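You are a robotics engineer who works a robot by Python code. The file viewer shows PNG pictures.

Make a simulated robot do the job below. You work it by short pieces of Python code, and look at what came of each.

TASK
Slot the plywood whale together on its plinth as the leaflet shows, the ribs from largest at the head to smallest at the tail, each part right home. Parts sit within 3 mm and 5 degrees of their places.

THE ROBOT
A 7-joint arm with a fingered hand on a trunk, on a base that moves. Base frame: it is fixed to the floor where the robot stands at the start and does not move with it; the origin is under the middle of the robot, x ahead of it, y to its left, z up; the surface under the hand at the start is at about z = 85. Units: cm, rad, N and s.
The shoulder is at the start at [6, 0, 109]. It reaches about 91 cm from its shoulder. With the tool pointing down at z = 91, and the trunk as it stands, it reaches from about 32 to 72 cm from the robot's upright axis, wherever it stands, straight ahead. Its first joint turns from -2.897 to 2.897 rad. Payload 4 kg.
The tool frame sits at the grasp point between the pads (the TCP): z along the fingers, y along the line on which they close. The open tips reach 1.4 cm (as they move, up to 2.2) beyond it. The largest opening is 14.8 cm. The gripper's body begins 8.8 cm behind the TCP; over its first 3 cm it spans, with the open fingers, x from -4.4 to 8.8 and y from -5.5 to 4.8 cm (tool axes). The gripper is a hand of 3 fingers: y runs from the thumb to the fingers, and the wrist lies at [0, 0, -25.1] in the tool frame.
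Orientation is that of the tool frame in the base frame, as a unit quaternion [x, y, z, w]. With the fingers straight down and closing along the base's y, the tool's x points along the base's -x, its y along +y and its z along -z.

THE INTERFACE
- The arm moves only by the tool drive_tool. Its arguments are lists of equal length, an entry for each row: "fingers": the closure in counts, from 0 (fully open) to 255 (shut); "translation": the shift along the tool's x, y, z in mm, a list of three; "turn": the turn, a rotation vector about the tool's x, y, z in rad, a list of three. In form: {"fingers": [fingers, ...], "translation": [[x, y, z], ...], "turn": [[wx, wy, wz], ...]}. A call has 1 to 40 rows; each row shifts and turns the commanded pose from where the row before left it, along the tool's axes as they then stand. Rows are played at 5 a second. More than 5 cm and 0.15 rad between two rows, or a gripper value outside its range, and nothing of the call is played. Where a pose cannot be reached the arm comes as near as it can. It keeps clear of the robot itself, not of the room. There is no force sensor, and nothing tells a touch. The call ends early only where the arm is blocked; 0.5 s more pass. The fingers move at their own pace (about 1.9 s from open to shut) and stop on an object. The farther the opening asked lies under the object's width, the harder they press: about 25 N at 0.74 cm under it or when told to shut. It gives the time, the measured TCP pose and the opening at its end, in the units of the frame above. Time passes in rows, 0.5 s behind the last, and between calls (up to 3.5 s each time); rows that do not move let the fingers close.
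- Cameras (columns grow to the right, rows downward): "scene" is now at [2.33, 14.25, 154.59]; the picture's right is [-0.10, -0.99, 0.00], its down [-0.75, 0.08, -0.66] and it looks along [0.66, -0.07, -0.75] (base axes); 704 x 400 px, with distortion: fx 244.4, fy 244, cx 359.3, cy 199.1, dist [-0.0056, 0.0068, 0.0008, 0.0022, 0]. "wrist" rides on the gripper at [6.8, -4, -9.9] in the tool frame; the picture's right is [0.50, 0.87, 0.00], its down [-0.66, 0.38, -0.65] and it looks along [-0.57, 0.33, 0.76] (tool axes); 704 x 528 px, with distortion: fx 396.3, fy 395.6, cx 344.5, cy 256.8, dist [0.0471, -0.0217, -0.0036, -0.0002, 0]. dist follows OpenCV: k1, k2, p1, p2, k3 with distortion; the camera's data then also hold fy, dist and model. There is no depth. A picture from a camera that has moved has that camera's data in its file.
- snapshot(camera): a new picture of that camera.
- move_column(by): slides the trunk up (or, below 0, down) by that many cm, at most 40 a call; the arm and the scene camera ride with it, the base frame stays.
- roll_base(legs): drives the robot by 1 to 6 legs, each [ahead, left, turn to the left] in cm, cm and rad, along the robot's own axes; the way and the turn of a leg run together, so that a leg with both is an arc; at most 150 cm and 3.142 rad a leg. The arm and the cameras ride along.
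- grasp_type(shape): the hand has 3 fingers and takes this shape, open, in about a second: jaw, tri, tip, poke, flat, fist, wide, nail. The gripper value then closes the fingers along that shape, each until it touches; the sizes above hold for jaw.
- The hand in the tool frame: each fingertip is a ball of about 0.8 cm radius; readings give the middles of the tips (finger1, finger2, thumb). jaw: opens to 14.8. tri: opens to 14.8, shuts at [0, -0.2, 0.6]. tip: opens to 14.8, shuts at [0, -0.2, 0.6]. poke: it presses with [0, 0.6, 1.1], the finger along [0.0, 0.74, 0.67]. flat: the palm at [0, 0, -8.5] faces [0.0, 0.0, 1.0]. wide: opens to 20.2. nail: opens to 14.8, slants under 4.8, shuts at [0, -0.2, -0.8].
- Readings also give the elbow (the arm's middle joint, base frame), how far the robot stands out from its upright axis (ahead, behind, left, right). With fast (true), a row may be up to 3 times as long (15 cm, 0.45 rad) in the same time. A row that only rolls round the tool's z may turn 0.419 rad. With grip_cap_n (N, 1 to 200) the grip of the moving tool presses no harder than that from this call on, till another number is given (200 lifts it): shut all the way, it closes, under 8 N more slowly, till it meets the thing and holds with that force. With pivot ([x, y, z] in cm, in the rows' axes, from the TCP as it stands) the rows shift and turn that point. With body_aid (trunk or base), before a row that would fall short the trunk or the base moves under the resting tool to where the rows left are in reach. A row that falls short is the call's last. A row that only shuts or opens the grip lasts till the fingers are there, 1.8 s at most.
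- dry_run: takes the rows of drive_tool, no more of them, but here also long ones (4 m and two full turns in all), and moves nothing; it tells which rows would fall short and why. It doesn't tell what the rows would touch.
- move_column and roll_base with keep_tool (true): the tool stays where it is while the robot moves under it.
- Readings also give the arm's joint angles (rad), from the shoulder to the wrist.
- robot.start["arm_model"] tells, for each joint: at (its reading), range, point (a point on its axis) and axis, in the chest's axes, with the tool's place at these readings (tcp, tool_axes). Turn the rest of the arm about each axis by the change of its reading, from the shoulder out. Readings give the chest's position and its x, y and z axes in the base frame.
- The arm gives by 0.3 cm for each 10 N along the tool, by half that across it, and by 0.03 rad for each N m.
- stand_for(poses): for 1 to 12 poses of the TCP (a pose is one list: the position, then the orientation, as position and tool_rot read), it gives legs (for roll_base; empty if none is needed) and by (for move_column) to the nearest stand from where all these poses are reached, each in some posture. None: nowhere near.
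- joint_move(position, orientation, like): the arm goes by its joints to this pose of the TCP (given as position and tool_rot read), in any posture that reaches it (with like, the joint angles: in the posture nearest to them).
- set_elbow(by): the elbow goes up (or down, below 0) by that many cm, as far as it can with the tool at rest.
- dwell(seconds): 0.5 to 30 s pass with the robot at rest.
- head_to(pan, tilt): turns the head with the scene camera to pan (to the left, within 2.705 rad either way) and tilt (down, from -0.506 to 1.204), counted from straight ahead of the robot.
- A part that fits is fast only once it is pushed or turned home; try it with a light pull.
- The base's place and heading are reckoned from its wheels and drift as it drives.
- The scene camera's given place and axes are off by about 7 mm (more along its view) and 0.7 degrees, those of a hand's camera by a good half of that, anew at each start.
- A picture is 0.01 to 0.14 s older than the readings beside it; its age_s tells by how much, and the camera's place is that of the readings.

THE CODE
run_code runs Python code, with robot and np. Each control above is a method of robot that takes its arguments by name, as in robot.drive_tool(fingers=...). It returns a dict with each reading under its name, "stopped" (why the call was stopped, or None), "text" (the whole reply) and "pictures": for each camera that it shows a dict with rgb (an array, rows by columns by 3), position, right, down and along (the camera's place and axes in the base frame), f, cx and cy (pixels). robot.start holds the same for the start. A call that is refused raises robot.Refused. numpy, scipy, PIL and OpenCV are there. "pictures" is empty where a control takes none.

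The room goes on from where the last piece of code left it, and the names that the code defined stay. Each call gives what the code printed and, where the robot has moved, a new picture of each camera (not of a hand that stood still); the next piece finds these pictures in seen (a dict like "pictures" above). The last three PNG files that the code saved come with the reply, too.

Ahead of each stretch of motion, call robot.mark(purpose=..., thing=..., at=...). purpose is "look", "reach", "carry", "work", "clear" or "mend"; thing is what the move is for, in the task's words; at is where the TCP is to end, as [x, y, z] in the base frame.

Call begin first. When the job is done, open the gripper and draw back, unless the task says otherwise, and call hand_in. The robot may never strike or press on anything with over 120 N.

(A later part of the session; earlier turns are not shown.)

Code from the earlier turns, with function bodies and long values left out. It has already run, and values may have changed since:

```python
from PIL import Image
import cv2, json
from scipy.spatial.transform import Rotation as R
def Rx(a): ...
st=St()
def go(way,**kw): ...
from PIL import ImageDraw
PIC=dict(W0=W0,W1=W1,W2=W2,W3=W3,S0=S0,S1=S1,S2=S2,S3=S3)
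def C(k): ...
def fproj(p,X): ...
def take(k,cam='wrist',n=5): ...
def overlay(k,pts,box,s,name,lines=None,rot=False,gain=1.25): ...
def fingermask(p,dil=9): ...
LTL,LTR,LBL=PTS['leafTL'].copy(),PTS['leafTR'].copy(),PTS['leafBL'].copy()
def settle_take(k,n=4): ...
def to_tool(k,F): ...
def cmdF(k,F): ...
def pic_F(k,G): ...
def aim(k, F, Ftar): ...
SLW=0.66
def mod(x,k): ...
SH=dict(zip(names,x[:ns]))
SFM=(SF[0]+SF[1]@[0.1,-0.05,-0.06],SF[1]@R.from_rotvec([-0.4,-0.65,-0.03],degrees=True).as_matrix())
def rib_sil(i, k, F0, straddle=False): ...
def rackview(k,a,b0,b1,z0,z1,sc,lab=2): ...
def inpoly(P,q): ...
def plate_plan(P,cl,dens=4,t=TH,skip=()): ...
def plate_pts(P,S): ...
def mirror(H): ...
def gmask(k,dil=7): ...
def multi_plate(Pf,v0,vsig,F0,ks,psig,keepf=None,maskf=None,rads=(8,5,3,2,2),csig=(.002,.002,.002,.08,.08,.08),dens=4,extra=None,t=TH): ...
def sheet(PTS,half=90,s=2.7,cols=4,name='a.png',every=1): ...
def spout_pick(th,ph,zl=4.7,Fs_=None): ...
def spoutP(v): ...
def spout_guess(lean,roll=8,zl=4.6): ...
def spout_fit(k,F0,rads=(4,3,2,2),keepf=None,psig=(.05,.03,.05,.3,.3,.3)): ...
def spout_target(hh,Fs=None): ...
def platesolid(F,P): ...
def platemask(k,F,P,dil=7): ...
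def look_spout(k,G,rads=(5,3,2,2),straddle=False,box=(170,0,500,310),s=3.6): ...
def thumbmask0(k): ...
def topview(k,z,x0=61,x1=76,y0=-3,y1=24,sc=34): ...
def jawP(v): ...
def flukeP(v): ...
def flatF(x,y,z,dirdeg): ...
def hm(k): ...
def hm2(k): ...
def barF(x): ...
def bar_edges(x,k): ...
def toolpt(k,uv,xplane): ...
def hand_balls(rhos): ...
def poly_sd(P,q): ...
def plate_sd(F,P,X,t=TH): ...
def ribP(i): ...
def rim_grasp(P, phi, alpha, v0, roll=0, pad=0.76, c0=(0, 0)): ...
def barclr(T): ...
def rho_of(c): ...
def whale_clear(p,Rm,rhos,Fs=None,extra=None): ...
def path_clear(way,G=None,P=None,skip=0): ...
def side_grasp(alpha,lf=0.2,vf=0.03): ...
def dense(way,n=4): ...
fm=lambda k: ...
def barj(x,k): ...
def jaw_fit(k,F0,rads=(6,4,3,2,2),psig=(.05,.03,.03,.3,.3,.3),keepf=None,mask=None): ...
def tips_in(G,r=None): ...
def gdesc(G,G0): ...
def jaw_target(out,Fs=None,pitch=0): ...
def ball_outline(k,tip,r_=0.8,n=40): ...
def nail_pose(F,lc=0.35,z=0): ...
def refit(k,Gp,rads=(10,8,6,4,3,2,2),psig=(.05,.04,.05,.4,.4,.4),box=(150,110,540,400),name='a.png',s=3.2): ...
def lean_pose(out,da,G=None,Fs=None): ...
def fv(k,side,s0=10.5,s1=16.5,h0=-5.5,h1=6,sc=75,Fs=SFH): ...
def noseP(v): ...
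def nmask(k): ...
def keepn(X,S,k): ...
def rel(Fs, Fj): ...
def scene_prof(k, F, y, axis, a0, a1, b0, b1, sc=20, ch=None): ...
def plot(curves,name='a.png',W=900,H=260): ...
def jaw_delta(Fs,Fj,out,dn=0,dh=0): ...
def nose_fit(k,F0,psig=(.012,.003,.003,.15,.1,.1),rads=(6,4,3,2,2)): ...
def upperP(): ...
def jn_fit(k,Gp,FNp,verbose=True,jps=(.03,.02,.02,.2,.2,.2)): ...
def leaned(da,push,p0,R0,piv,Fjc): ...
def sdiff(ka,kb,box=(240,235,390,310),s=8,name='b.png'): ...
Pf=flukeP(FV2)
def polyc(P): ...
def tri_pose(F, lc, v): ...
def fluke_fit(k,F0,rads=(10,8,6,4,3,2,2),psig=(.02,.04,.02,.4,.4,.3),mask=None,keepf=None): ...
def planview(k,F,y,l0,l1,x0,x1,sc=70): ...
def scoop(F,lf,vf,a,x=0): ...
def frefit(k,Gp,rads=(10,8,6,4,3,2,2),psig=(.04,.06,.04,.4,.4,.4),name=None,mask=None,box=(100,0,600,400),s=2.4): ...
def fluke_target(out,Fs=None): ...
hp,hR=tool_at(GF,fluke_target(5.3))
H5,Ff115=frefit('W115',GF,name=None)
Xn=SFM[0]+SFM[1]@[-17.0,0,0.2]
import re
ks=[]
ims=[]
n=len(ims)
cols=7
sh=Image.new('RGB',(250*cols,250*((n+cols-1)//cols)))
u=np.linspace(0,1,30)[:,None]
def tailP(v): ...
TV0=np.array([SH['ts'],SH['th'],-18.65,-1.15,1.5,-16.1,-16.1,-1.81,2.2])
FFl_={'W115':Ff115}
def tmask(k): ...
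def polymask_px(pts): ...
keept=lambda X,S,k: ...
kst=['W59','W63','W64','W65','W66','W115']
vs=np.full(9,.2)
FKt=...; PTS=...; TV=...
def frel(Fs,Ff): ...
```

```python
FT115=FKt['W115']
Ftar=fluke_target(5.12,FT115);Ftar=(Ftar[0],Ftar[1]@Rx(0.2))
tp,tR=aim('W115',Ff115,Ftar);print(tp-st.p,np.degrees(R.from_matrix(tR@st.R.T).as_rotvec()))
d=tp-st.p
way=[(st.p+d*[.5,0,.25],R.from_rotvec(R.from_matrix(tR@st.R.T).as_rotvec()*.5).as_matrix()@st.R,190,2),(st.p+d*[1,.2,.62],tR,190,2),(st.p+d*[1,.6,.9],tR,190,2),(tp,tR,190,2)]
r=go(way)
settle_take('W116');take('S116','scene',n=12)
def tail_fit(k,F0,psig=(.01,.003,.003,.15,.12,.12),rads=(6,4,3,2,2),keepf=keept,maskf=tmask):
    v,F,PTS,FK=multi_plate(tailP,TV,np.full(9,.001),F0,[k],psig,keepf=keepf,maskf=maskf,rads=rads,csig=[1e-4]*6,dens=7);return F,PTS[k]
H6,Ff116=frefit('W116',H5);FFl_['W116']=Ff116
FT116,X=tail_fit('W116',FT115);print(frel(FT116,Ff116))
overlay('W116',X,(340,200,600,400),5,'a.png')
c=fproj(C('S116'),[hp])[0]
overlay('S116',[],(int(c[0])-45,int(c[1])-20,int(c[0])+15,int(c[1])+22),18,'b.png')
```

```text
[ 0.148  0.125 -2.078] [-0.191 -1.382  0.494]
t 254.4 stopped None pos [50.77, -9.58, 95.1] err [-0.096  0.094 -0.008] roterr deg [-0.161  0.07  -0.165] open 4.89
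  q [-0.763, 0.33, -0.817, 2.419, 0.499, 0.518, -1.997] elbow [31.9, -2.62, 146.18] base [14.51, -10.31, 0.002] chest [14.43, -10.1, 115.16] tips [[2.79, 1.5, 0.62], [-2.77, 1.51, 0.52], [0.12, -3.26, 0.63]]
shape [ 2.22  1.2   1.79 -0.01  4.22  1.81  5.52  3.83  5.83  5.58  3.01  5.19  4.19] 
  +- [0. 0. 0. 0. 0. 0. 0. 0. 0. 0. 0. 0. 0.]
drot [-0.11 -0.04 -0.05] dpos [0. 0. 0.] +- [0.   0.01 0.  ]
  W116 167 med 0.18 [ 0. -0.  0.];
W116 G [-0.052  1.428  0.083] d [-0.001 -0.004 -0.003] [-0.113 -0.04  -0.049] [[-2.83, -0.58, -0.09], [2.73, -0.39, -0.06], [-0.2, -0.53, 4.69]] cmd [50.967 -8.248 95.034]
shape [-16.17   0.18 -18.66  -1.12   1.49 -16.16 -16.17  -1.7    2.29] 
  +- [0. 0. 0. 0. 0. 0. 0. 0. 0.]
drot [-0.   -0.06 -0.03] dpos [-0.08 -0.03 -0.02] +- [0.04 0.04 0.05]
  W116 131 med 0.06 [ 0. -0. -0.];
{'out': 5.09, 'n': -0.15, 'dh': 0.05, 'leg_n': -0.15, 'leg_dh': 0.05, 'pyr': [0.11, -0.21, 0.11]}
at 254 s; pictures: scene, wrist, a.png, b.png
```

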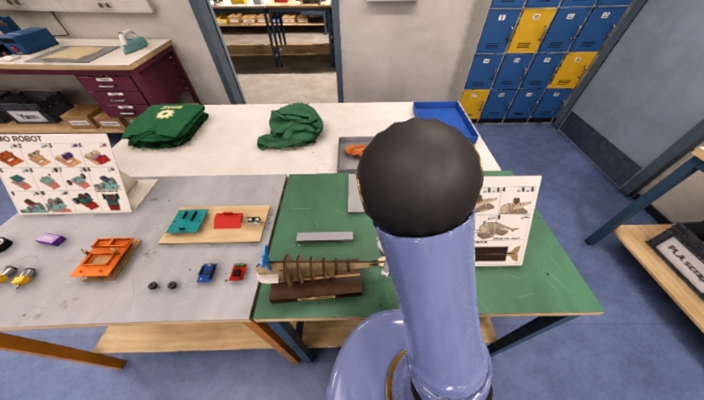

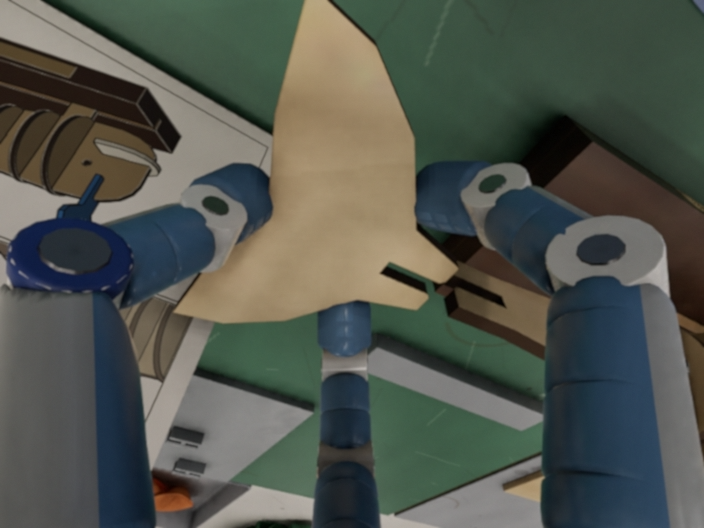

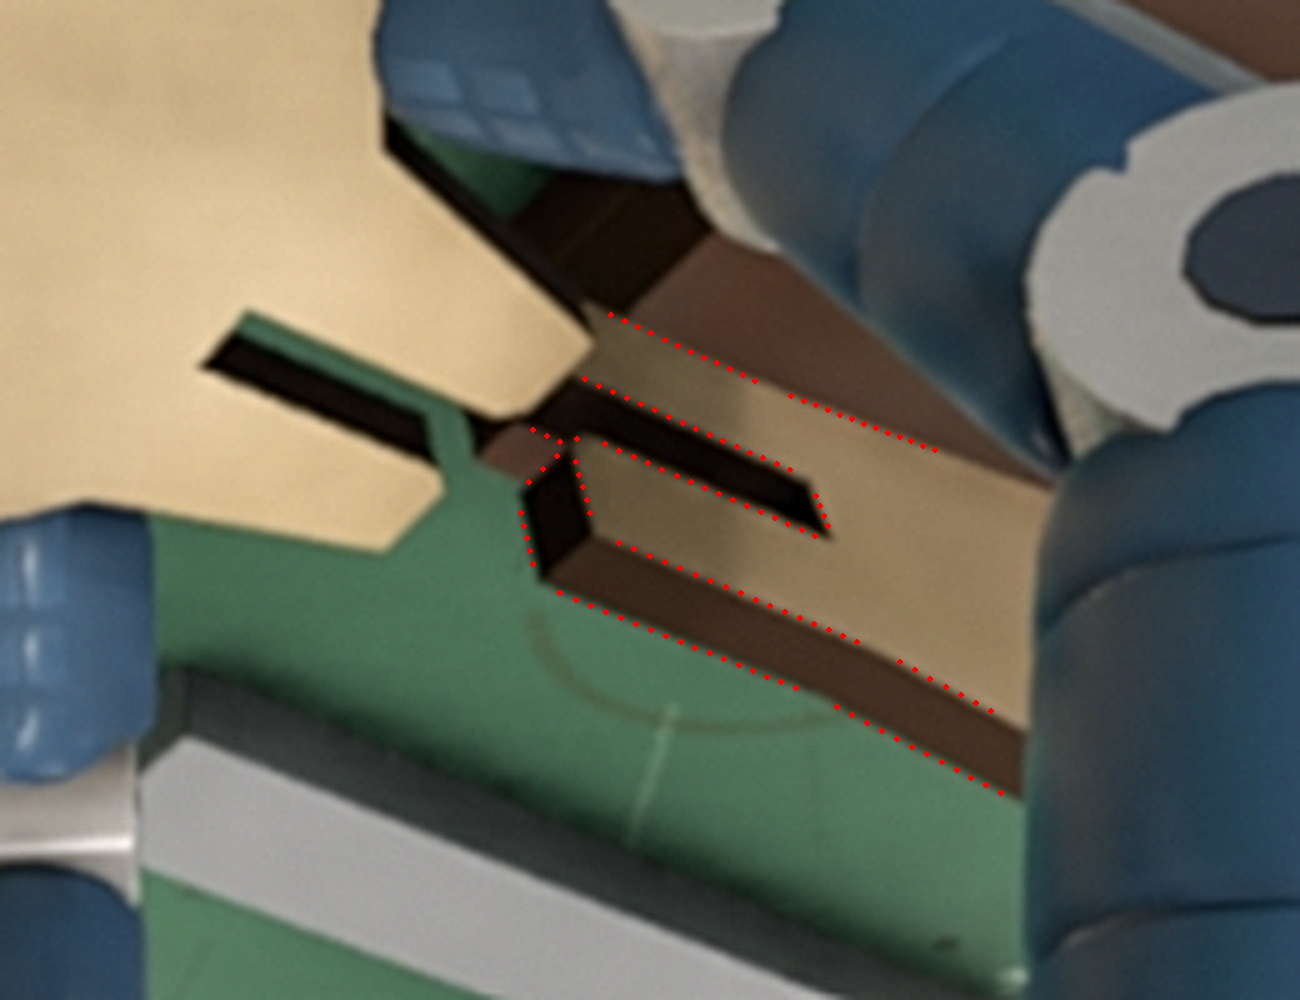

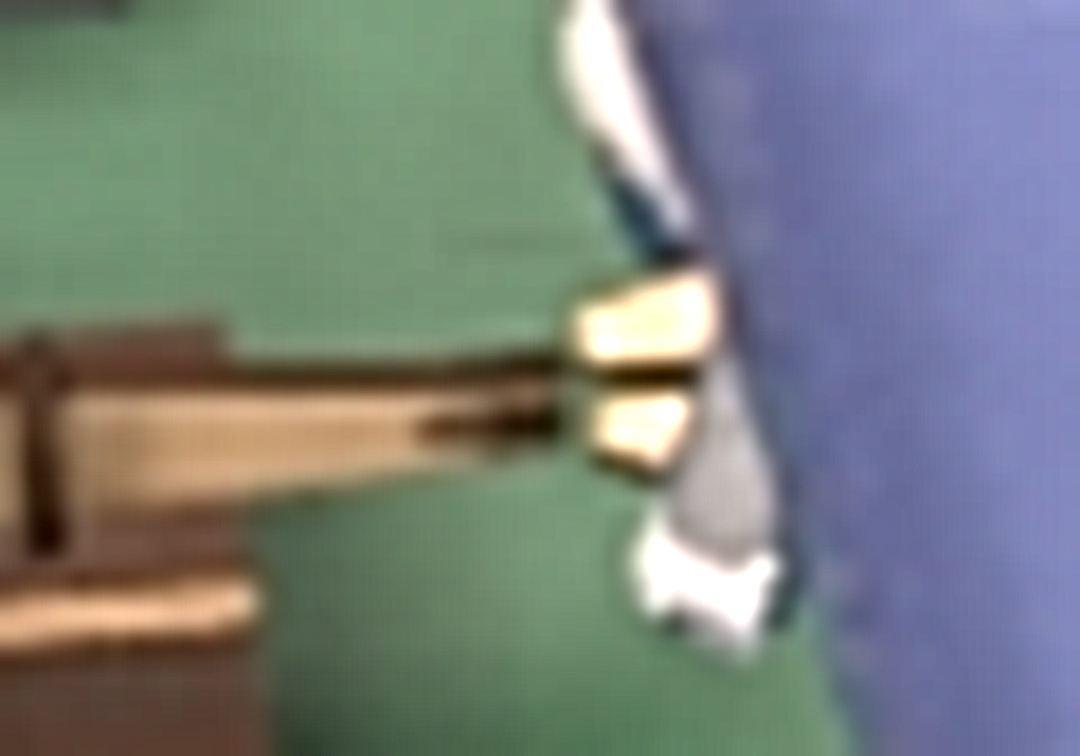

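```python
Fl,_=tail_fit('W116',FT116,psig=(.01,.003,.003,1,1,1));print('loose',frel(Fl,Ff116))
TV_,FT_,PTS,FKt=multi_plate(tailP,TV0,vs,SFM,kst+['W116'],(.015,.003,.003,.2,.2,.2),keepf=keept,maskf=tmask,rads=(6,4,3,2,2),csig=(.002,.002,.002,.09,.09,.09),dens=6)
print('joint',frel(FKt['W116'],Ff116))
print('SFM',frel(SFM,Ff116))
```

```text
shape [-16.17   0.18 -18.66  -1.12   1.49 -16.16 -16.17  -1.7    2.29] 
  +- [0. 0. 0. 0. 0. 0. 0. 0. 0.]
drot [-0.   -0.01 -0.01] dpos [-0. -0.  0.] +- [0.04 0.04 0.05]
  W116 132 med 0.05 [ 0. -0.  0.];
loose {'out': 5.09, 'n': -0.15, 'dh': 0.05, 'leg_n': -0.16, 'leg_dh': 0.05, 'pyr': [0.1, -0.2, 0.11]}
shape [-16.17   0.18 -18.67  -1.12   1.5  -16.15 -16.17  -1.7    2.29] 
  +- [0.   0.   0.01 0.01 0.01 0.07 0.03 0.02 0.02]
drot [-0.04  0.46  0.12] dpos [ 0.01  0.09 -0.07] +- [0.04 0.05 0.06]
  W59 131 med 0.08 [ 0.01 -0.04 -0.09];  W63 177 med 0.05 [0.01 0.07 0.06];  W64 178 med 0.05 [-0.09  0.04 -0.01];  W65 176 med 0.05 [ 0.02  0.1  -0.02];  W66 172 med 0.06 [-0.02  0.03 -0.02];  W115 93 med 0.07 [ 0.02 -0.06  0.05];  W116 113 med 0.06 [ 0.03 -0.13  0.01];
joint {'out': 5.11, 'n': -0.13, 'dh': 0.06, 'leg_n': -0.14, 'leg_dh': 0.07, 'pyr': [0.14, -0.21, 0.1]}
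SFM {'out': 5.24, 'n': -0.13, 'dh': 0.17, 'leg_n': -0.14, 'leg_dh': 0.15, 'pyr': [-0.31, -0.16, 0.13]}
at 254 s; pictures: none, as the robot has not moved
```

```python
Fsc=cmdF('W116',FT116);sdir,ndir,hdir=Fsc[1].T
p0=st.p.copy();lat=ndir*0.13-hdir*0.06
robot.mark(purpose='work',thing='fluke',at=(p0+lat+sdir*5.1).round(1).tolist())
r=go([(p0+lat+sdir*a,None,190,2) for a in (0.2,0.7,1.4,1.95,2.25)])
settle_take('W117')
def upT():
    return np.array([(TV[2],TV[1]+.33),(-10.6,TV[1]+.33),(-10.6,TV[8]),(TV[6],TV[4]),(TV[2],TV[4])])
def ft_fit(k,Gp,FTp,jps=(.03,.02,.03,.2,.2,.2),rads=(5,3,2,2)):
    m=fingermask(PIC[k],7)|platemask(k,FTp,upT(),5)
    Ff,Xf=fluke_fit(k,pic_F(k,Gp),rads=(4,3,2,2),psig=jps,mask=lambda k:m)
    c=C(k);fm=platemask(k,Ff,Pf,4)
    def keep(X,S,kk):
        q=fproj(c,FTp[0]+X@FTp[1].T).round().astype(int);q[:,0]=q[:,0].clip(0,703);q[:,1]=q[:,1].clip(0,527)
        hid=fm[q[:,1],q[:,0]]&(X[:,2]<TV[1]+0.45)
        return keept(X,S,kk)&~hid
    hm=fingermask(PIC[k],7)|polymask_px([(452,165),(530,165),(600,215),(704,215),(704,528),(545,528),(540,300),(478,245)])
    Ft,Xt=tail_fit(k,FTp,keepf=keep,maskf=lambda k:hm,rads=rads)
    G=to_tool(k,Ff);print(k,'G',G[0],'vs prev',G[0]-Gp[0],np.degrees(R.from_matrix(Gp[1].T@G[1]).as_rotvec()));print(frel(Ft,Ff))
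    return G,Ff,Ft,np.vstack([Xf,Xt])
def predT(k,Fsc): return pic_F(k,(st.R.T@(Fsc[0]-st.p),st.R.T@Fsc[1]))
H7,Ff117,FT117,X=ft_fit('W117',H6,predT('W117',Fsc))
H7,Ff117,FT117,X=ft_fit('W117',H7,FT117)
overlay('W117',X,(340,200,600,400),5,'a.png')
overlay('W117',[],(360,230,490,330),9,'b.png')
```

```text
t 255.8 stopped None pos [50.85, -7.38, 95.08] err [0.067 0.041 0.015] roterr deg [-0.161  0.07  -0.165] open 4.89
  q [-0.827, 0.33, -0.806, 2.417, 0.492, 0.515, -1.913] elbow [31.57, -1.91, 146.29] base [14.51, -10.31, 0.002] chest [14.41, -10.11, 115.16] tips [[2.79, 1.5, 0.62], [-2.77, 1.51, 0.52], [0.12, -3.26, 0.63]]
shape [ 2.22  1.2   1.79 -0.01  4.22  1.81  5.52  3.83  5.83  5.58  3.01  5.19  4.19] 
  +- [0. 0. 0. 0. 0. 0. 0. 0. 0. 0. 0. 0. 0.]
drot [-0.06 -0.01  0.19] dpos [ 0.01 -0.02 -0.  ] +- [0.   0.01 0.  ]
  W117 139 med 0.22 [ 0.  0. -0.];
shape [-16.17   0.18 -18.66  -1.12   1.49 -16.16 -16.17  -1.7    2.29] 
  +- [0. 0. 0. 0. 0. 0. 0. 0. 0.]
drot [ 0.16 -0.01 -0.01] dpos [ 0.02  0.05 -0.  ] +- [0.03 0.03 0.05]
  W117 132 med 0.05 [-0.  0. -0.];
W117 G [-0.059  1.433  0.107] vs prev [-0.007  0.004  0.024] [-0.059 -0.006  0.187]
{'out': 2.86, 'n': -0.07, 'dh': -0.03, 'leg_n': -0.08, 'leg_dh': -0.03, 'pyr': [0.04, -0.21, 0.46]}
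shape [ 2.22  1.2   1.79 -0.01  4.22  1.81  5.52  3.83  5.83  5.58  3.01  5.19  4.19] 
  +- [0. 0. 0. 0. 0. 0. 0. 0. 0. 0. 0. 0. 0.]
drot [-0.02  0.   -0.02] dpos [-0.  0. -0.] +- [0.   0.01 0.  ]
  W117 138 med 0.21 [-0.  0.  0.];
shape [-16.17   0.18 -18.66  -1.12   1.49 -16.16 -16.17  -1.7    2.29] 
  +- [0. 0. 0. 0. 0. 0. 0. 0. 0.]
drot [ 0.01 -0.01  0.01] dpos [0. 0. 0.] +- [0.03 0.03 0.05]
  W117 131 med 0.05 [-0.  0.  0.];
W117 G [-0.058  1.433  0.106] vs prev [ 0.     0.    -0.001] [-0.022  0.001 -0.017]
{'out': 2.86, 'n': -0.07, 'dh': -0.03, 'leg_n': -0.08, 'leg_dh': -0.03, 'pyr': [0.01, -0.22, 0.45]}
at 256 s; pictures: scene, wrist, a.png, b.png
```

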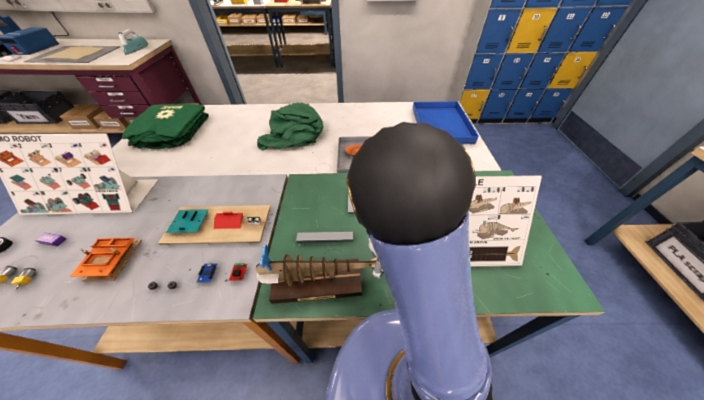

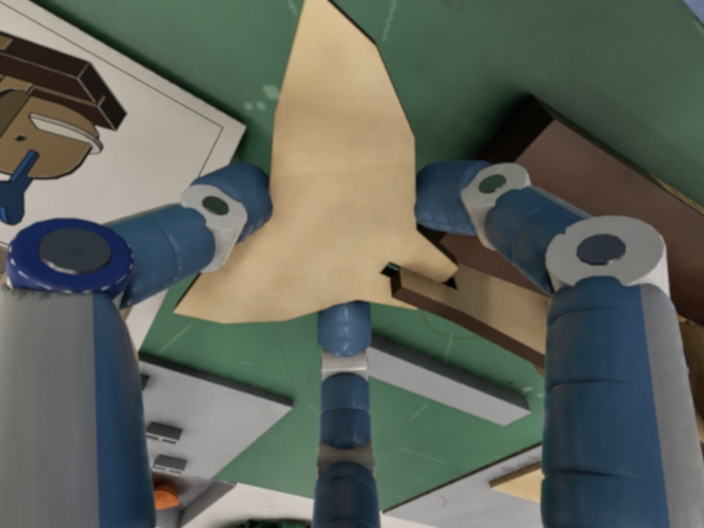

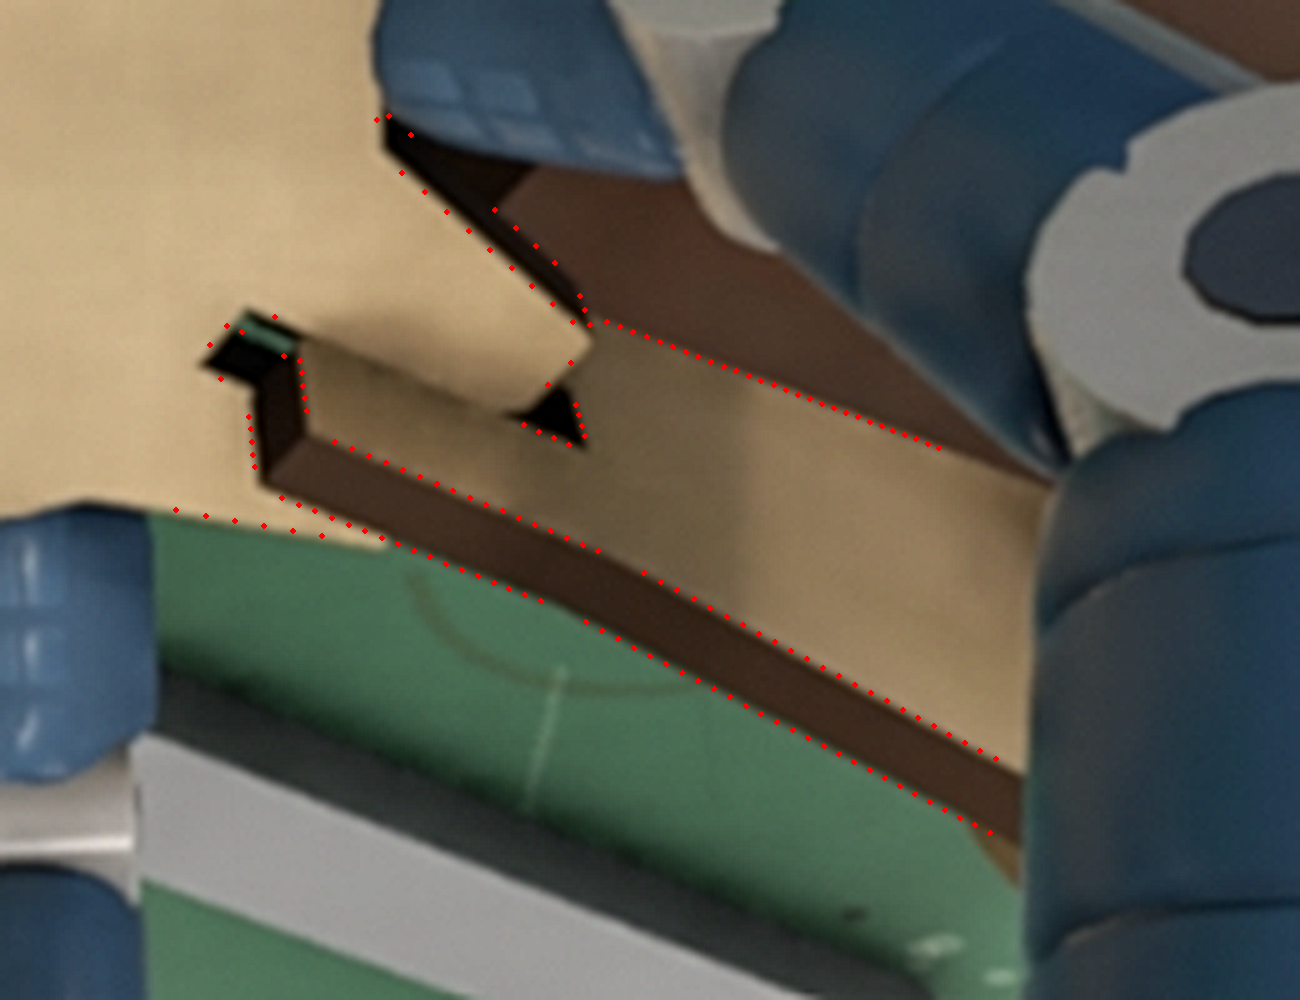

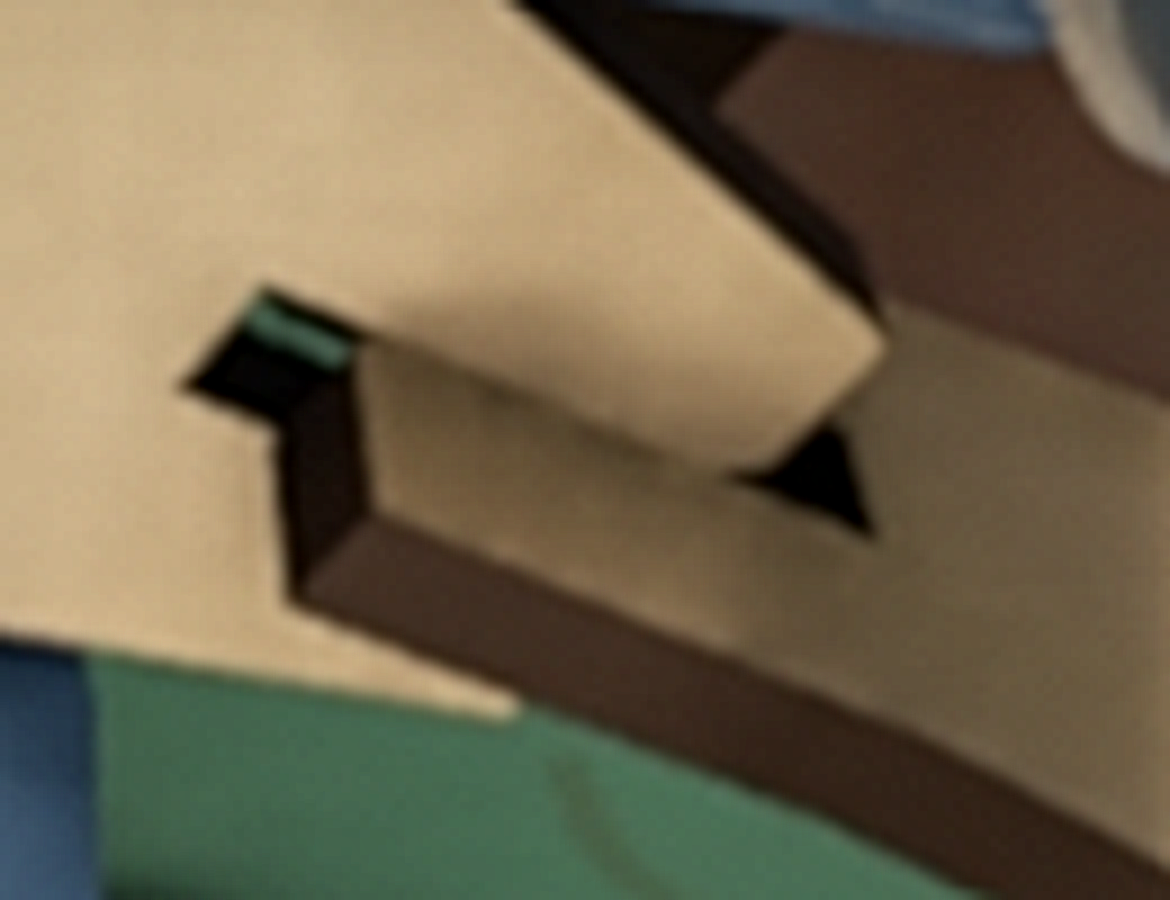

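```python
take('S117','scene',n=8)
Fsc=cmdF('W117',FT117);sdir,ndir,hdir=Fsc[1].T
p0=st.p.copy();lat=ndir*0.06+hdir*0.01
r=go([(p0+lat+sdir*a,None,190,2) for a in (0.2,0.45,0.7,1.0,1.3)])
settle_take('W118');take('S118','scene',n=8)
H8,Ff118,FT118,X=ft_fit('W118',H7,predT('W118',Fsc))
H8,Ff118,FT118,X=ft_fit('W118',H8,FT118)
overlay('W118',X,(320,200,580,400),5,'a.png')
sdiff('S117','S118')
```

```text
t 257.2 stopped None pos [50.77, -6.19, 95.02] err [ 0.02  -0.07  -0.065] roterr deg [-0.274  0.187 -0.167] open 4.89
  q [-0.881, 0.34, -0.82, 2.414, 0.508, 0.52, -1.887] elbow [31.15, -1.42, 146.11] base [14.51, -10.31, 0.002] chest [14.43, -10.1, 115.14] tips [[2.79, 1.43, 0.47], [-2.77, 1.51, 0.52], [0.12, -3.26, 0.63]]
shape [ 2.22  1.2   1.79 -0.01  4.22  1.81  5.52  3.83  5.83  5.58  3.01  5.19  4.19] 
  +- [0. 0. 0. 0. 0. 0. 0. 0. 0. 0. 0. 0. 0.]
drot [ 0.4  -0.04 -0.12] dpos [0.   0.02 0.  ] +- [0.   0.01 0.  ]
  W118 136 med 0.22 [ 0. -0.  0.];
shape [-16.17   0.18 -18.66  -1.12   1.49 -16.16 -16.17  -1.7    2.29] 
  +- [0. 0. 0. 0. 0. 0. 0. 0. 0.]
drot [-0.09 -0.01 -0.06] dpos [ 0.04 -0.04  0.04] +- [0.02 0.04 0.05]
  W118 138 med 0.05 [0. 0. 0.];
W118 G [-0.063  1.428  0.081] vs prev [-0.005 -0.004 -0.025] [ 0.404 -0.036 -0.116]
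{'out': 1.6, 'n': 0.01, 'dh': -0.03, 'leg_n': 0.0, 'leg_dh': -0.01, 'pyr': [0.4, -0.19, 0.25]}
shape [ 2.22  1.2   1.79 -0.01  4.22  1.81  5.52  3.83  5.83  5.58  3.01  5.19  4.19] 
  +- [0. 0. 0. 0. 0. 0. 0. 0. 0. 0. 0. 0. 0.]
drot [-0.03 -0.   -0.  ] dpos [ 0. -0.  0.] +- [0.   0.01 0.  ]
  W118 136 med 0.22 [ 0. -0. -0.];
shape [-16.17   0.18 -18.66  -1.12   1.49 -16.16 -16.17  -1.7    2.29] 
  +- [0. 0. 0. 0. 0. 0. 0. 0. 0.]
drot [-0.01  0.01 -0.02] dpos [-0. -0. -0.] +- [0.02 0.04 0.05]
  W118 138 med 0.05 [ 0. -0. -0.];
W118 G [-0.063  1.428  0.083] vs prev [-0.    -0.     0.002] [-0.033 -0.003 -0.003]
{'out': 1.6, 'n': 0.01, 'dh': -0.03, 'leg_n': 0.0, 'leg_dh': -0.02, 'pyr': [0.38, -0.18, 0.24]}
at 257 s; pictures: scene, wrist, a.png, b.png
```

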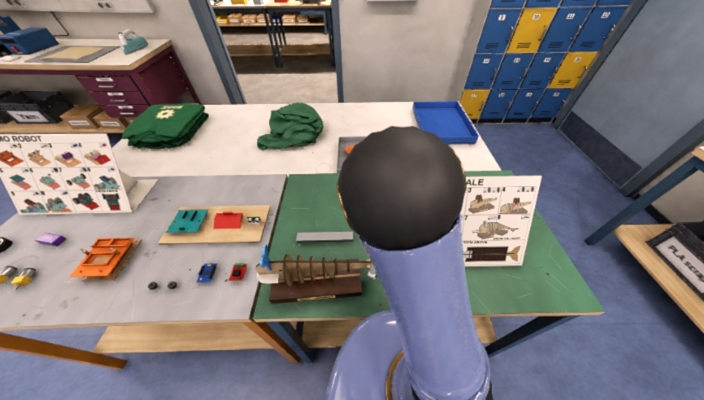

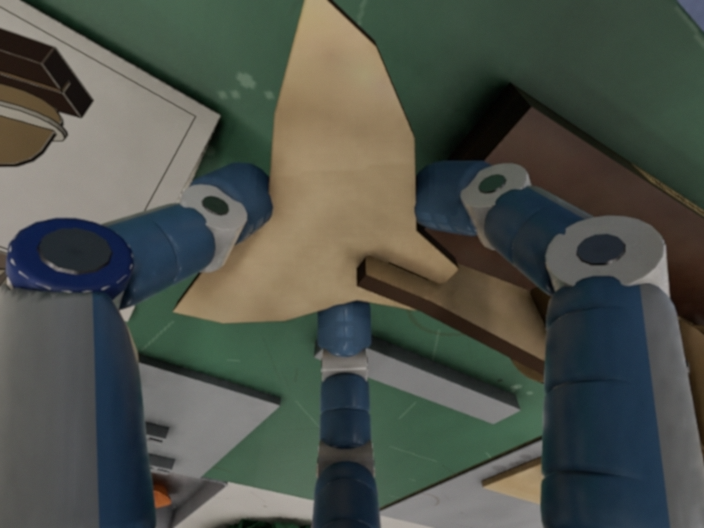

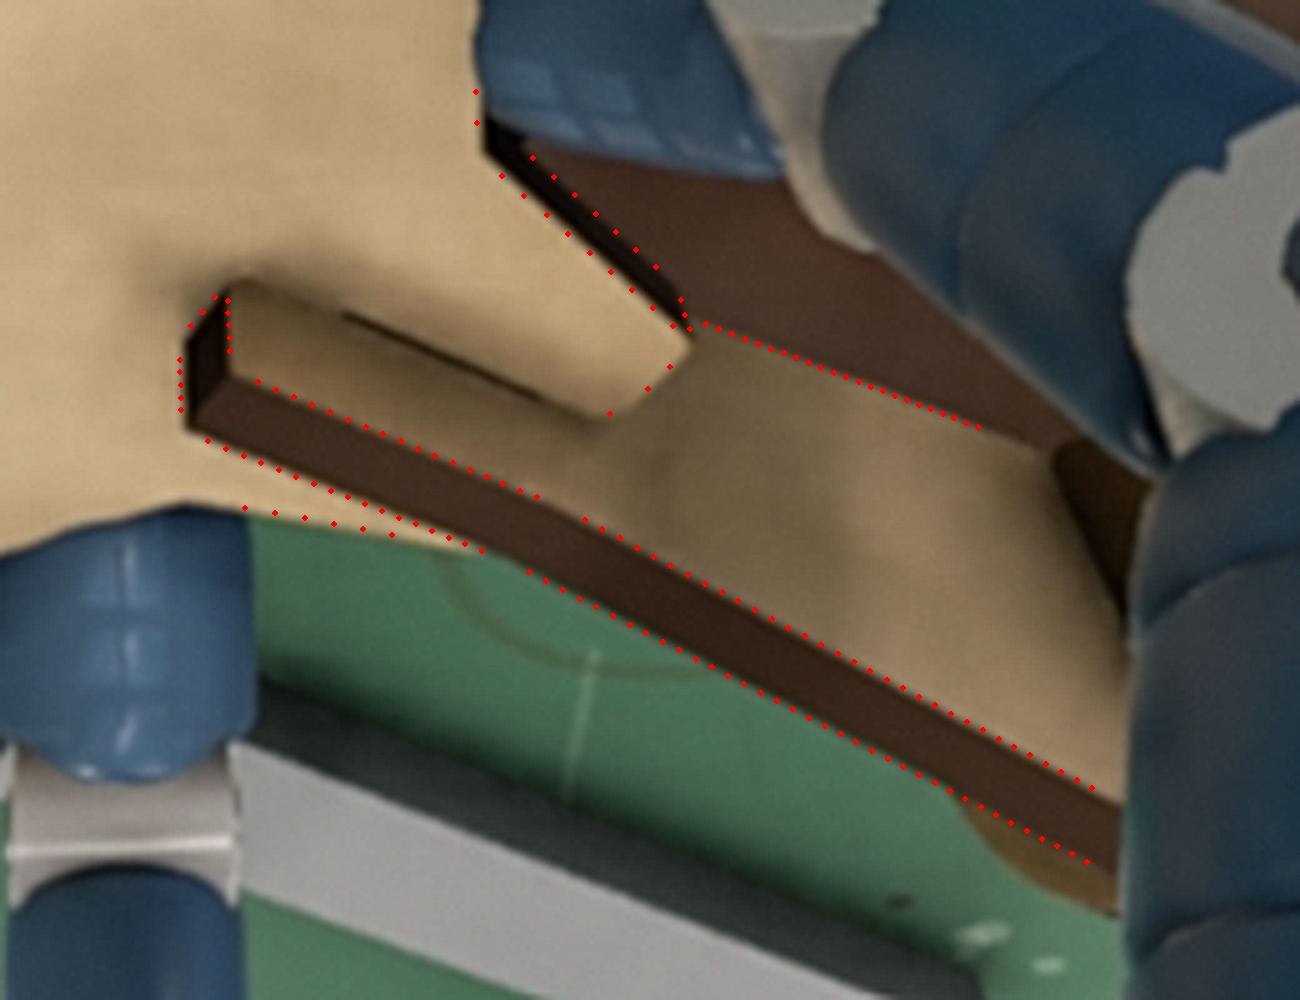

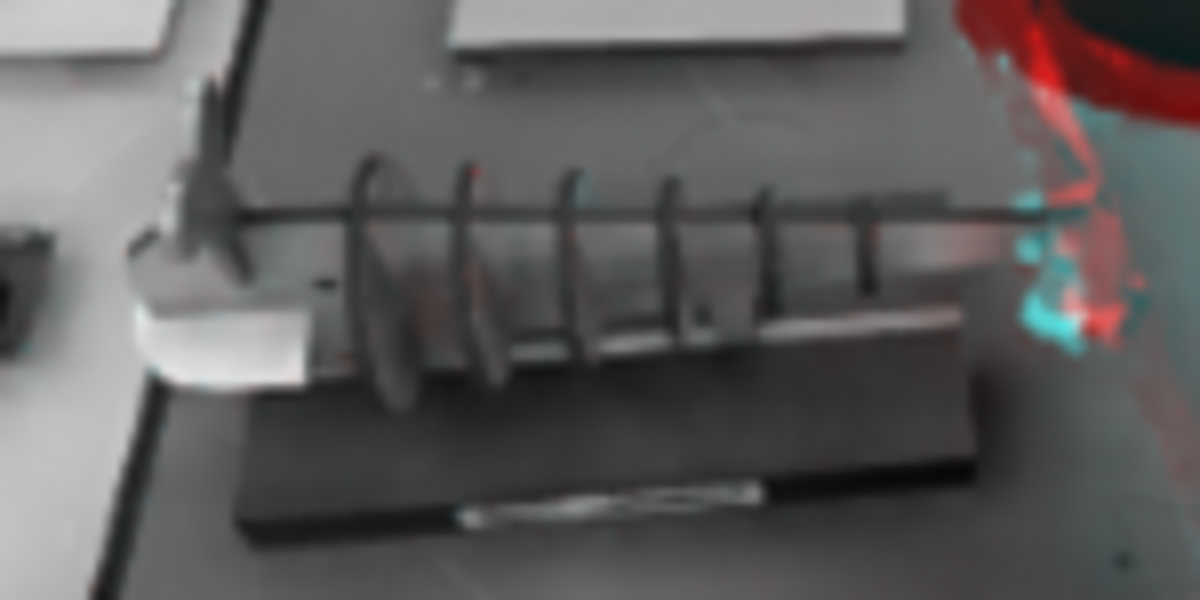

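```python
Fsc=cmdF('W118',FT118);sdir,ndir,hdir=Fsc[1].T
p0=st.p.copy()
r=go([(p0+sdir*a,None,190,2) for a in (0.3,0.75,1.15,1.42,1.58,1.67)])
settle_take('W119');take('S119','scene',n=8)
H9,Ff119,FT119,X=ft_fit('W119',H8,predT('W119',Fsc))
H9,Ff119,FT119,X=ft_fit('W119',H9,FT119)
overlay('W119',X,(280,180,560,400),4.6,'a.png')
overlay('W119',[],(300,220,480,330),7,'c.png')
sdiff('S118','S119')
```

```text
t 258.5 stopped None pos [50.83, -4.6, 95.03] err [ 0.043 -0.149 -0.068] roterr deg [-0.274  0.187 -0.167] open 4.89
  q [-0.927, 0.344, -0.812, 2.405, 0.503, 0.524, -1.827] elbow [30.63, -0.73, 145.94] base [14.51, -10.31, 0.002] chest [14.43, -10.1, 115.14] tips [[2.79, 1.43, 0.47], [-2.77, 1.51, 0.52], [0.12, -3.26, 0.63]]
shape [ 2.22  1.2   1.79 -0.02  4.22  1.81  5.52  3.83  5.83  5.58  3.01  5.19  4.19] 
  +- [0. 0. 0. 0. 0. 0. 0. 0. 0. 0. 0. 0. 0.]
drot [ 0.09 -0.02  0.07] dpos [ 0.   -0.01  0.01] +- [0.   0.01 0.  ]
  W119 134 med 0.21 [ 0. -0. -0.];
shape [-16.17   0.18 -18.66  -1.12   1.49 -16.16 -16.17  -1.7    2.29] 
  +- [0. 0. 0. 0. 0. 0. 0. 0. 0.]
drot [ 0.06  0.01 -0.04] dpos [ 0.06 -0.   -0.01] +- [0.02 0.04 0.05]
  W119 129 med 0.06 [ 0.  0. -0.];
W119 G [-0.067  1.418  0.091] vs prev [-0.004 -0.01   0.008] [ 0.087 -0.016  0.07 ]
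{'out': -0.0, 'n': -0.0, 'dh': -0.03, 'leg_n': -0.01, 'leg_dh': -0.01, 'pyr': [0.47, -0.15, 0.37]}
shape [ 2.22  1.2   1.79 -0.02  4.22  1.81  5.52  3.83  5.83  5.58  3.01  5.19  4.19] 
  +- [0. 0. 0. 0. 0. 0. 0. 0. 0. 0. 0. 0. 0.]
drot [0. 0. 0.] dpos [ 0. -0. -0.] +- [0.   0.01 0.  ]
  W119 135 med 0.21 [ 0.  0. -0.];
shape [-16.17   0.18 -18.66  -1.12   1.49 -16.16 -16.17  -1.7    2.29] 
  +- [0. 0. 0. 0. 0. 0. 0. 0. 0.]
drot [ 0.01  0.02 -0.02] dpos [-0.   -0.01 -0.01] +- [0.02 0.04 0.05]
  W119 129 med 0.06 [ 0. -0. -0.];
W119 G [-0.067  1.418  0.091] vs prev [-0.  0.  0.] [0.002 0.    0.001]
{'out': -0.0, 'n': -0.0, 'dh': -0.03, 'leg_n': -0.01, 'leg_dh': -0.01, 'pyr': [0.5, -0.13, 0.38]}
at 259 s; pictures: scene, wrist, a.png, c.png, b.png
```

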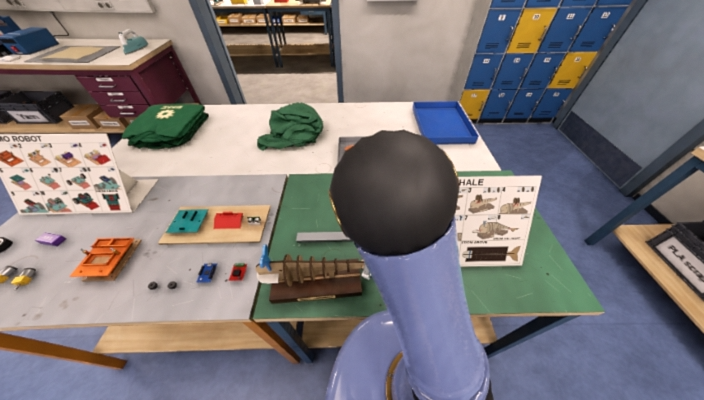

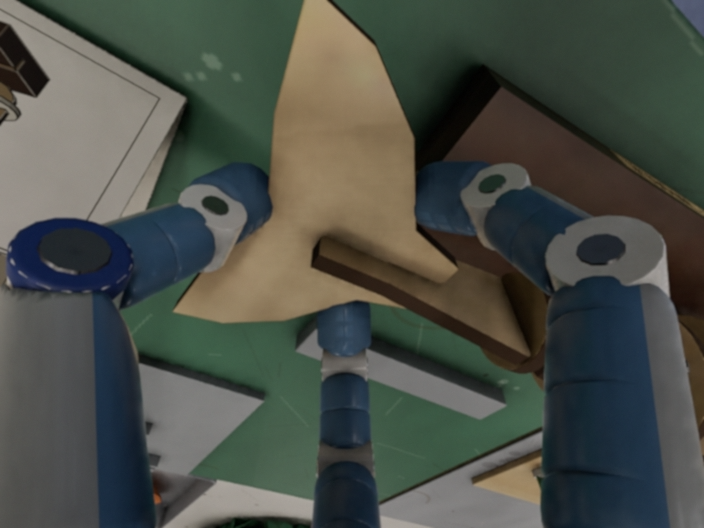

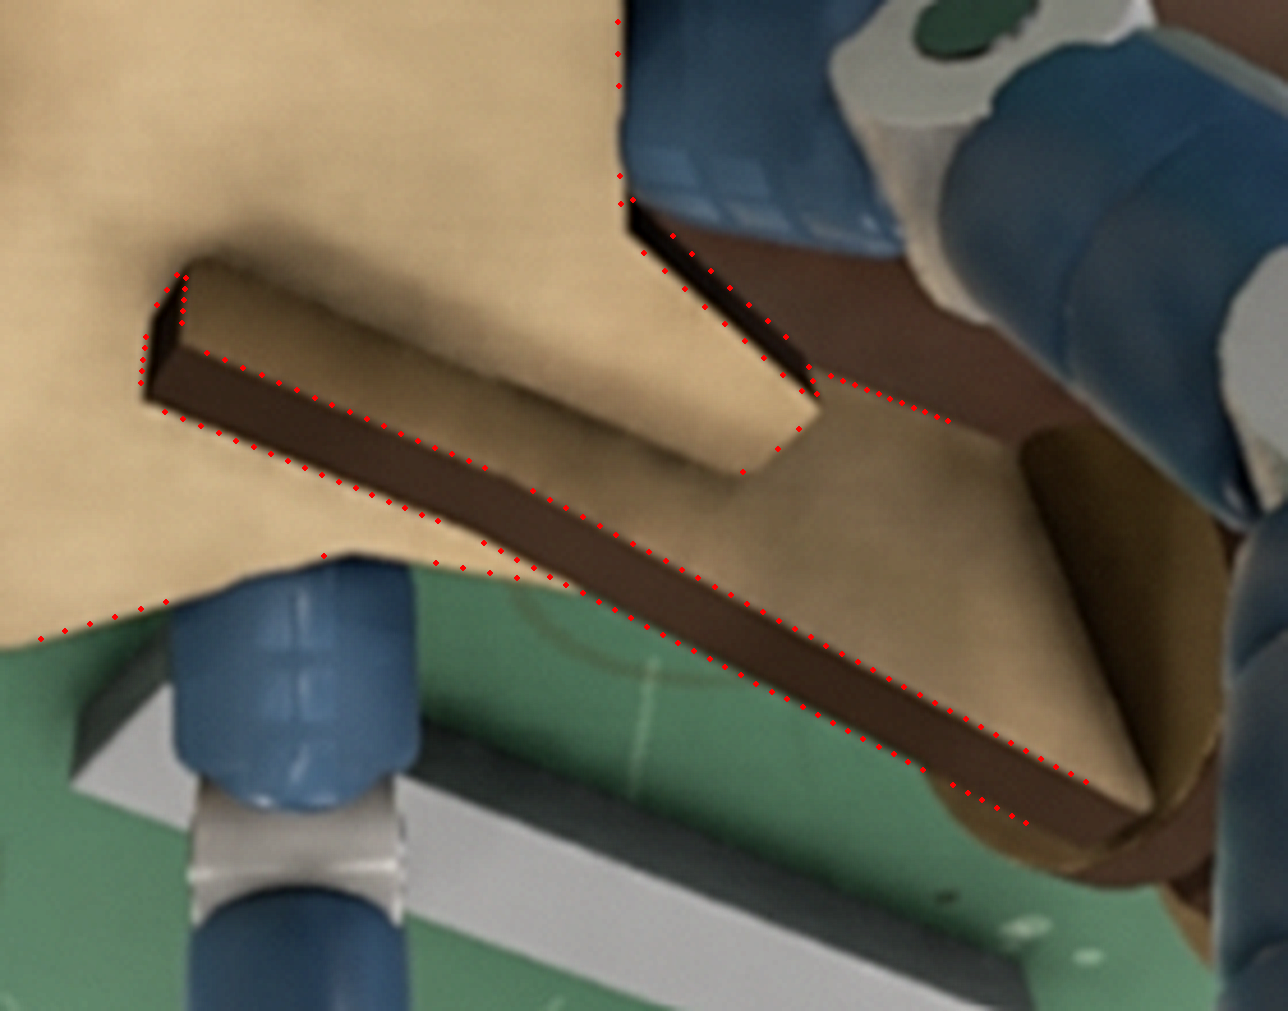

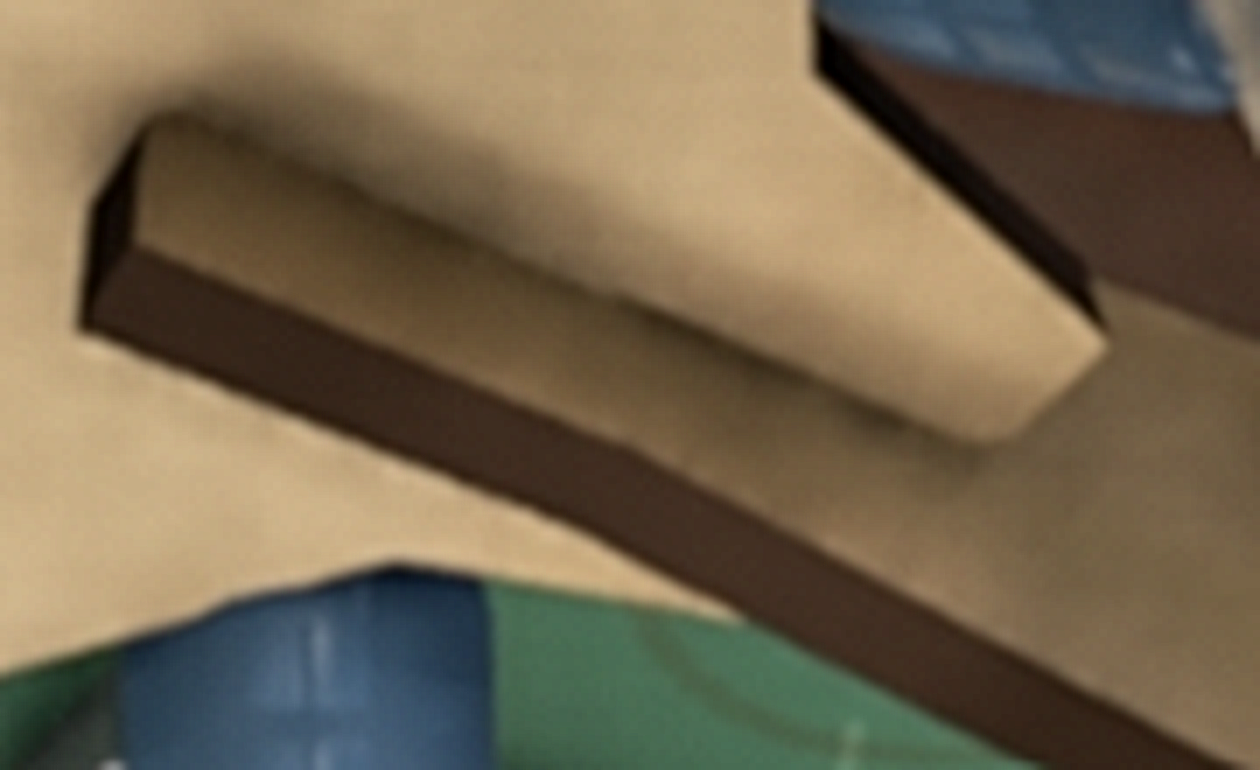

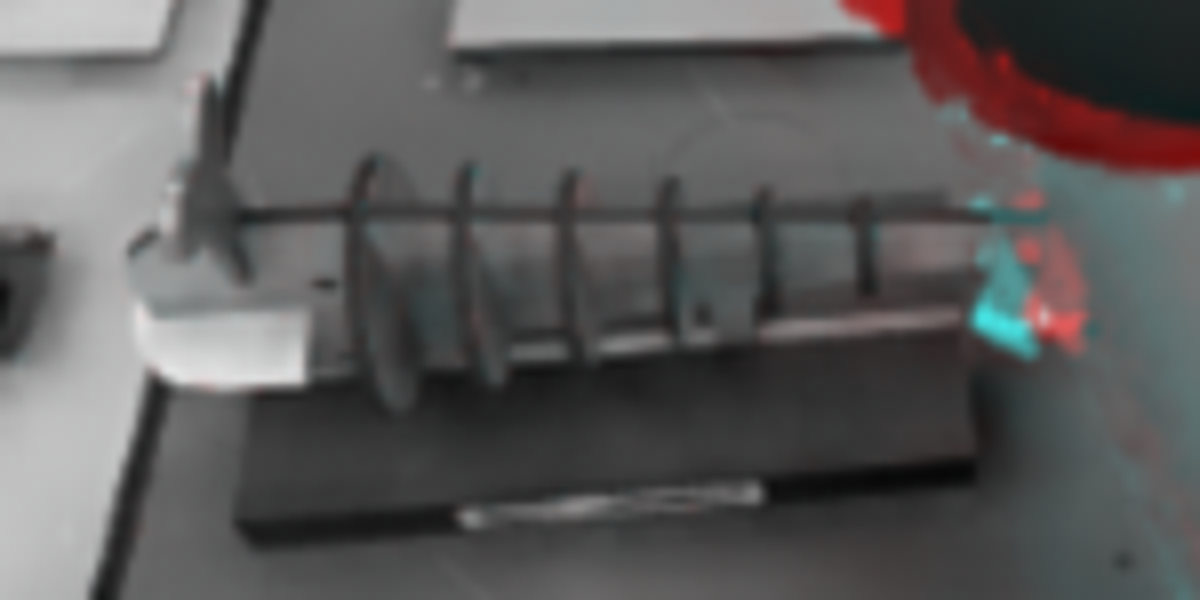

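```python
Fsc=cmdF('W119',FT119)
p0=st.p.copy()
print(whale_clear(p0,st.R,rho_of(135),Fsc))
robot.mark(purpose='clear',thing='fluke',at=(p0+[0,0,12]).round(1).tolist())
r=go([(p0,None,135,2)])
settle_take('W120');take('S120','scene',n=8)
H10,Ff120,FT120,X=ft_fit('W120',H9,predT('W120',Fsc))
H10,Ff120,FT120,X=ft_fit('W120',H10,FT120)
overlay('W120',X,(100,0,620,420),2.4,'a.png')
overlay('W120',[],(300,220,480,330),7,'c.png')
sdiff('S117','S120')
```

```text
{'spout': (23.7, 'palm'), 'spine': (2.43, 'f3.0'), 'ribs': (4.47, 'f1.0'), 'table': (8.26, 'f1.0'), 'leaf': (6.53, 'f3.0')}
t 259.8 stopped None pos [50.82, -4.6, 95.04] err [ 0.033 -0.149 -0.058] roterr deg [-0.162 -0.044 -0.28 ] open 6.86
  q [-0.925, 0.344, -0.812, 2.405, 0.504, 0.524, -1.829] elbow [30.56, -0.69, 146.0] base [14.51, -10.31, 0.002] chest [14.42, -10.1, 115.14] tips [[3.55, 2.13, 0.66], [-3.69, 2.13, 0.62], [0.03, -4.22, 0.62]]
shape [ 2.22  1.2   1.79 -0.02  4.22  1.81  5.52  3.83  5.83  5.58  3.01  5.19  4.19] 
  +- [0. 0. 0. 0. 0. 0. 0. 0. 0. 0. 0. 0. 0.]
drot [ 0.25  0.07 -0.88] dpos [-0.    0.    0.02] +- [0.   0.01 0.  ]
  W120 169 med 0.19 [-0. -0.  0.];
shape [-16.17   0.18 -18.66  -1.12   1.49 -16.16 -16.17  -1.7    2.29] 
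  +- [0. 0. 0. 0. 0. 0. 0. 0. 0.]
drot [-0.04  0.03  0.02] dpos [-0.02  0.01 -0.02] +- [0.01 0.04 0.05]
  W120 130 med 0.06 [-0. -0. -0.];
W120 G [-0.066  1.395  0.086] vs prev [ 0.001 -0.023 -0.004] [ 0.249  0.069 -0.881]
{'out': 0.0, 'n': -0.0, 'dh': -0.01, 'leg_n': -0.01, 'leg_dh': 0.02, 'pyr': [0.78, -0.07, -0.54]}
shape [ 2.22  1.2   1.79 -0.02  4.22  1.81  5.52  3.83  5.83  5.58  3.01  5.19  4.19] 
  +- [0. 0. 0. 0. 0. 0. 0. 0. 0. 0. 0. 0. 0.]
drot [-0. -0. -0.] dpos [-0.  0.  0.] +- [0.   0.01 0.  ]
  W120 169 med 0.20 [-0. -0.  0.];
shape [-16.17   0.18 -18.66  -1.12   1.49 -16.16 -16.17  -1.7    2.29] 
  +- [0. 0. 0. 0. 0. 0. 0. 0. 0.]
drot [-0.01  0.01 -0.01] dpos [ 0.   -0.   -0.01] +- [0.02 0.04 0.05]
  W120 129 med 0.06 [ 0.  0. -0.];
W120 G [-0.066  1.395  0.086] vs prev [ 0. -0. -0.] [-0.002 -0.    -0.004]
{'out': 0.0, 'n': -0.0, 'dh': -0.01, 'leg_n': -0.0, 'leg_dh': 0.02, 'pyr': [0.79, -0.07, -0.55]}
at 260 s; pictures: scene, wrist, a.png, c.png, b.png
```

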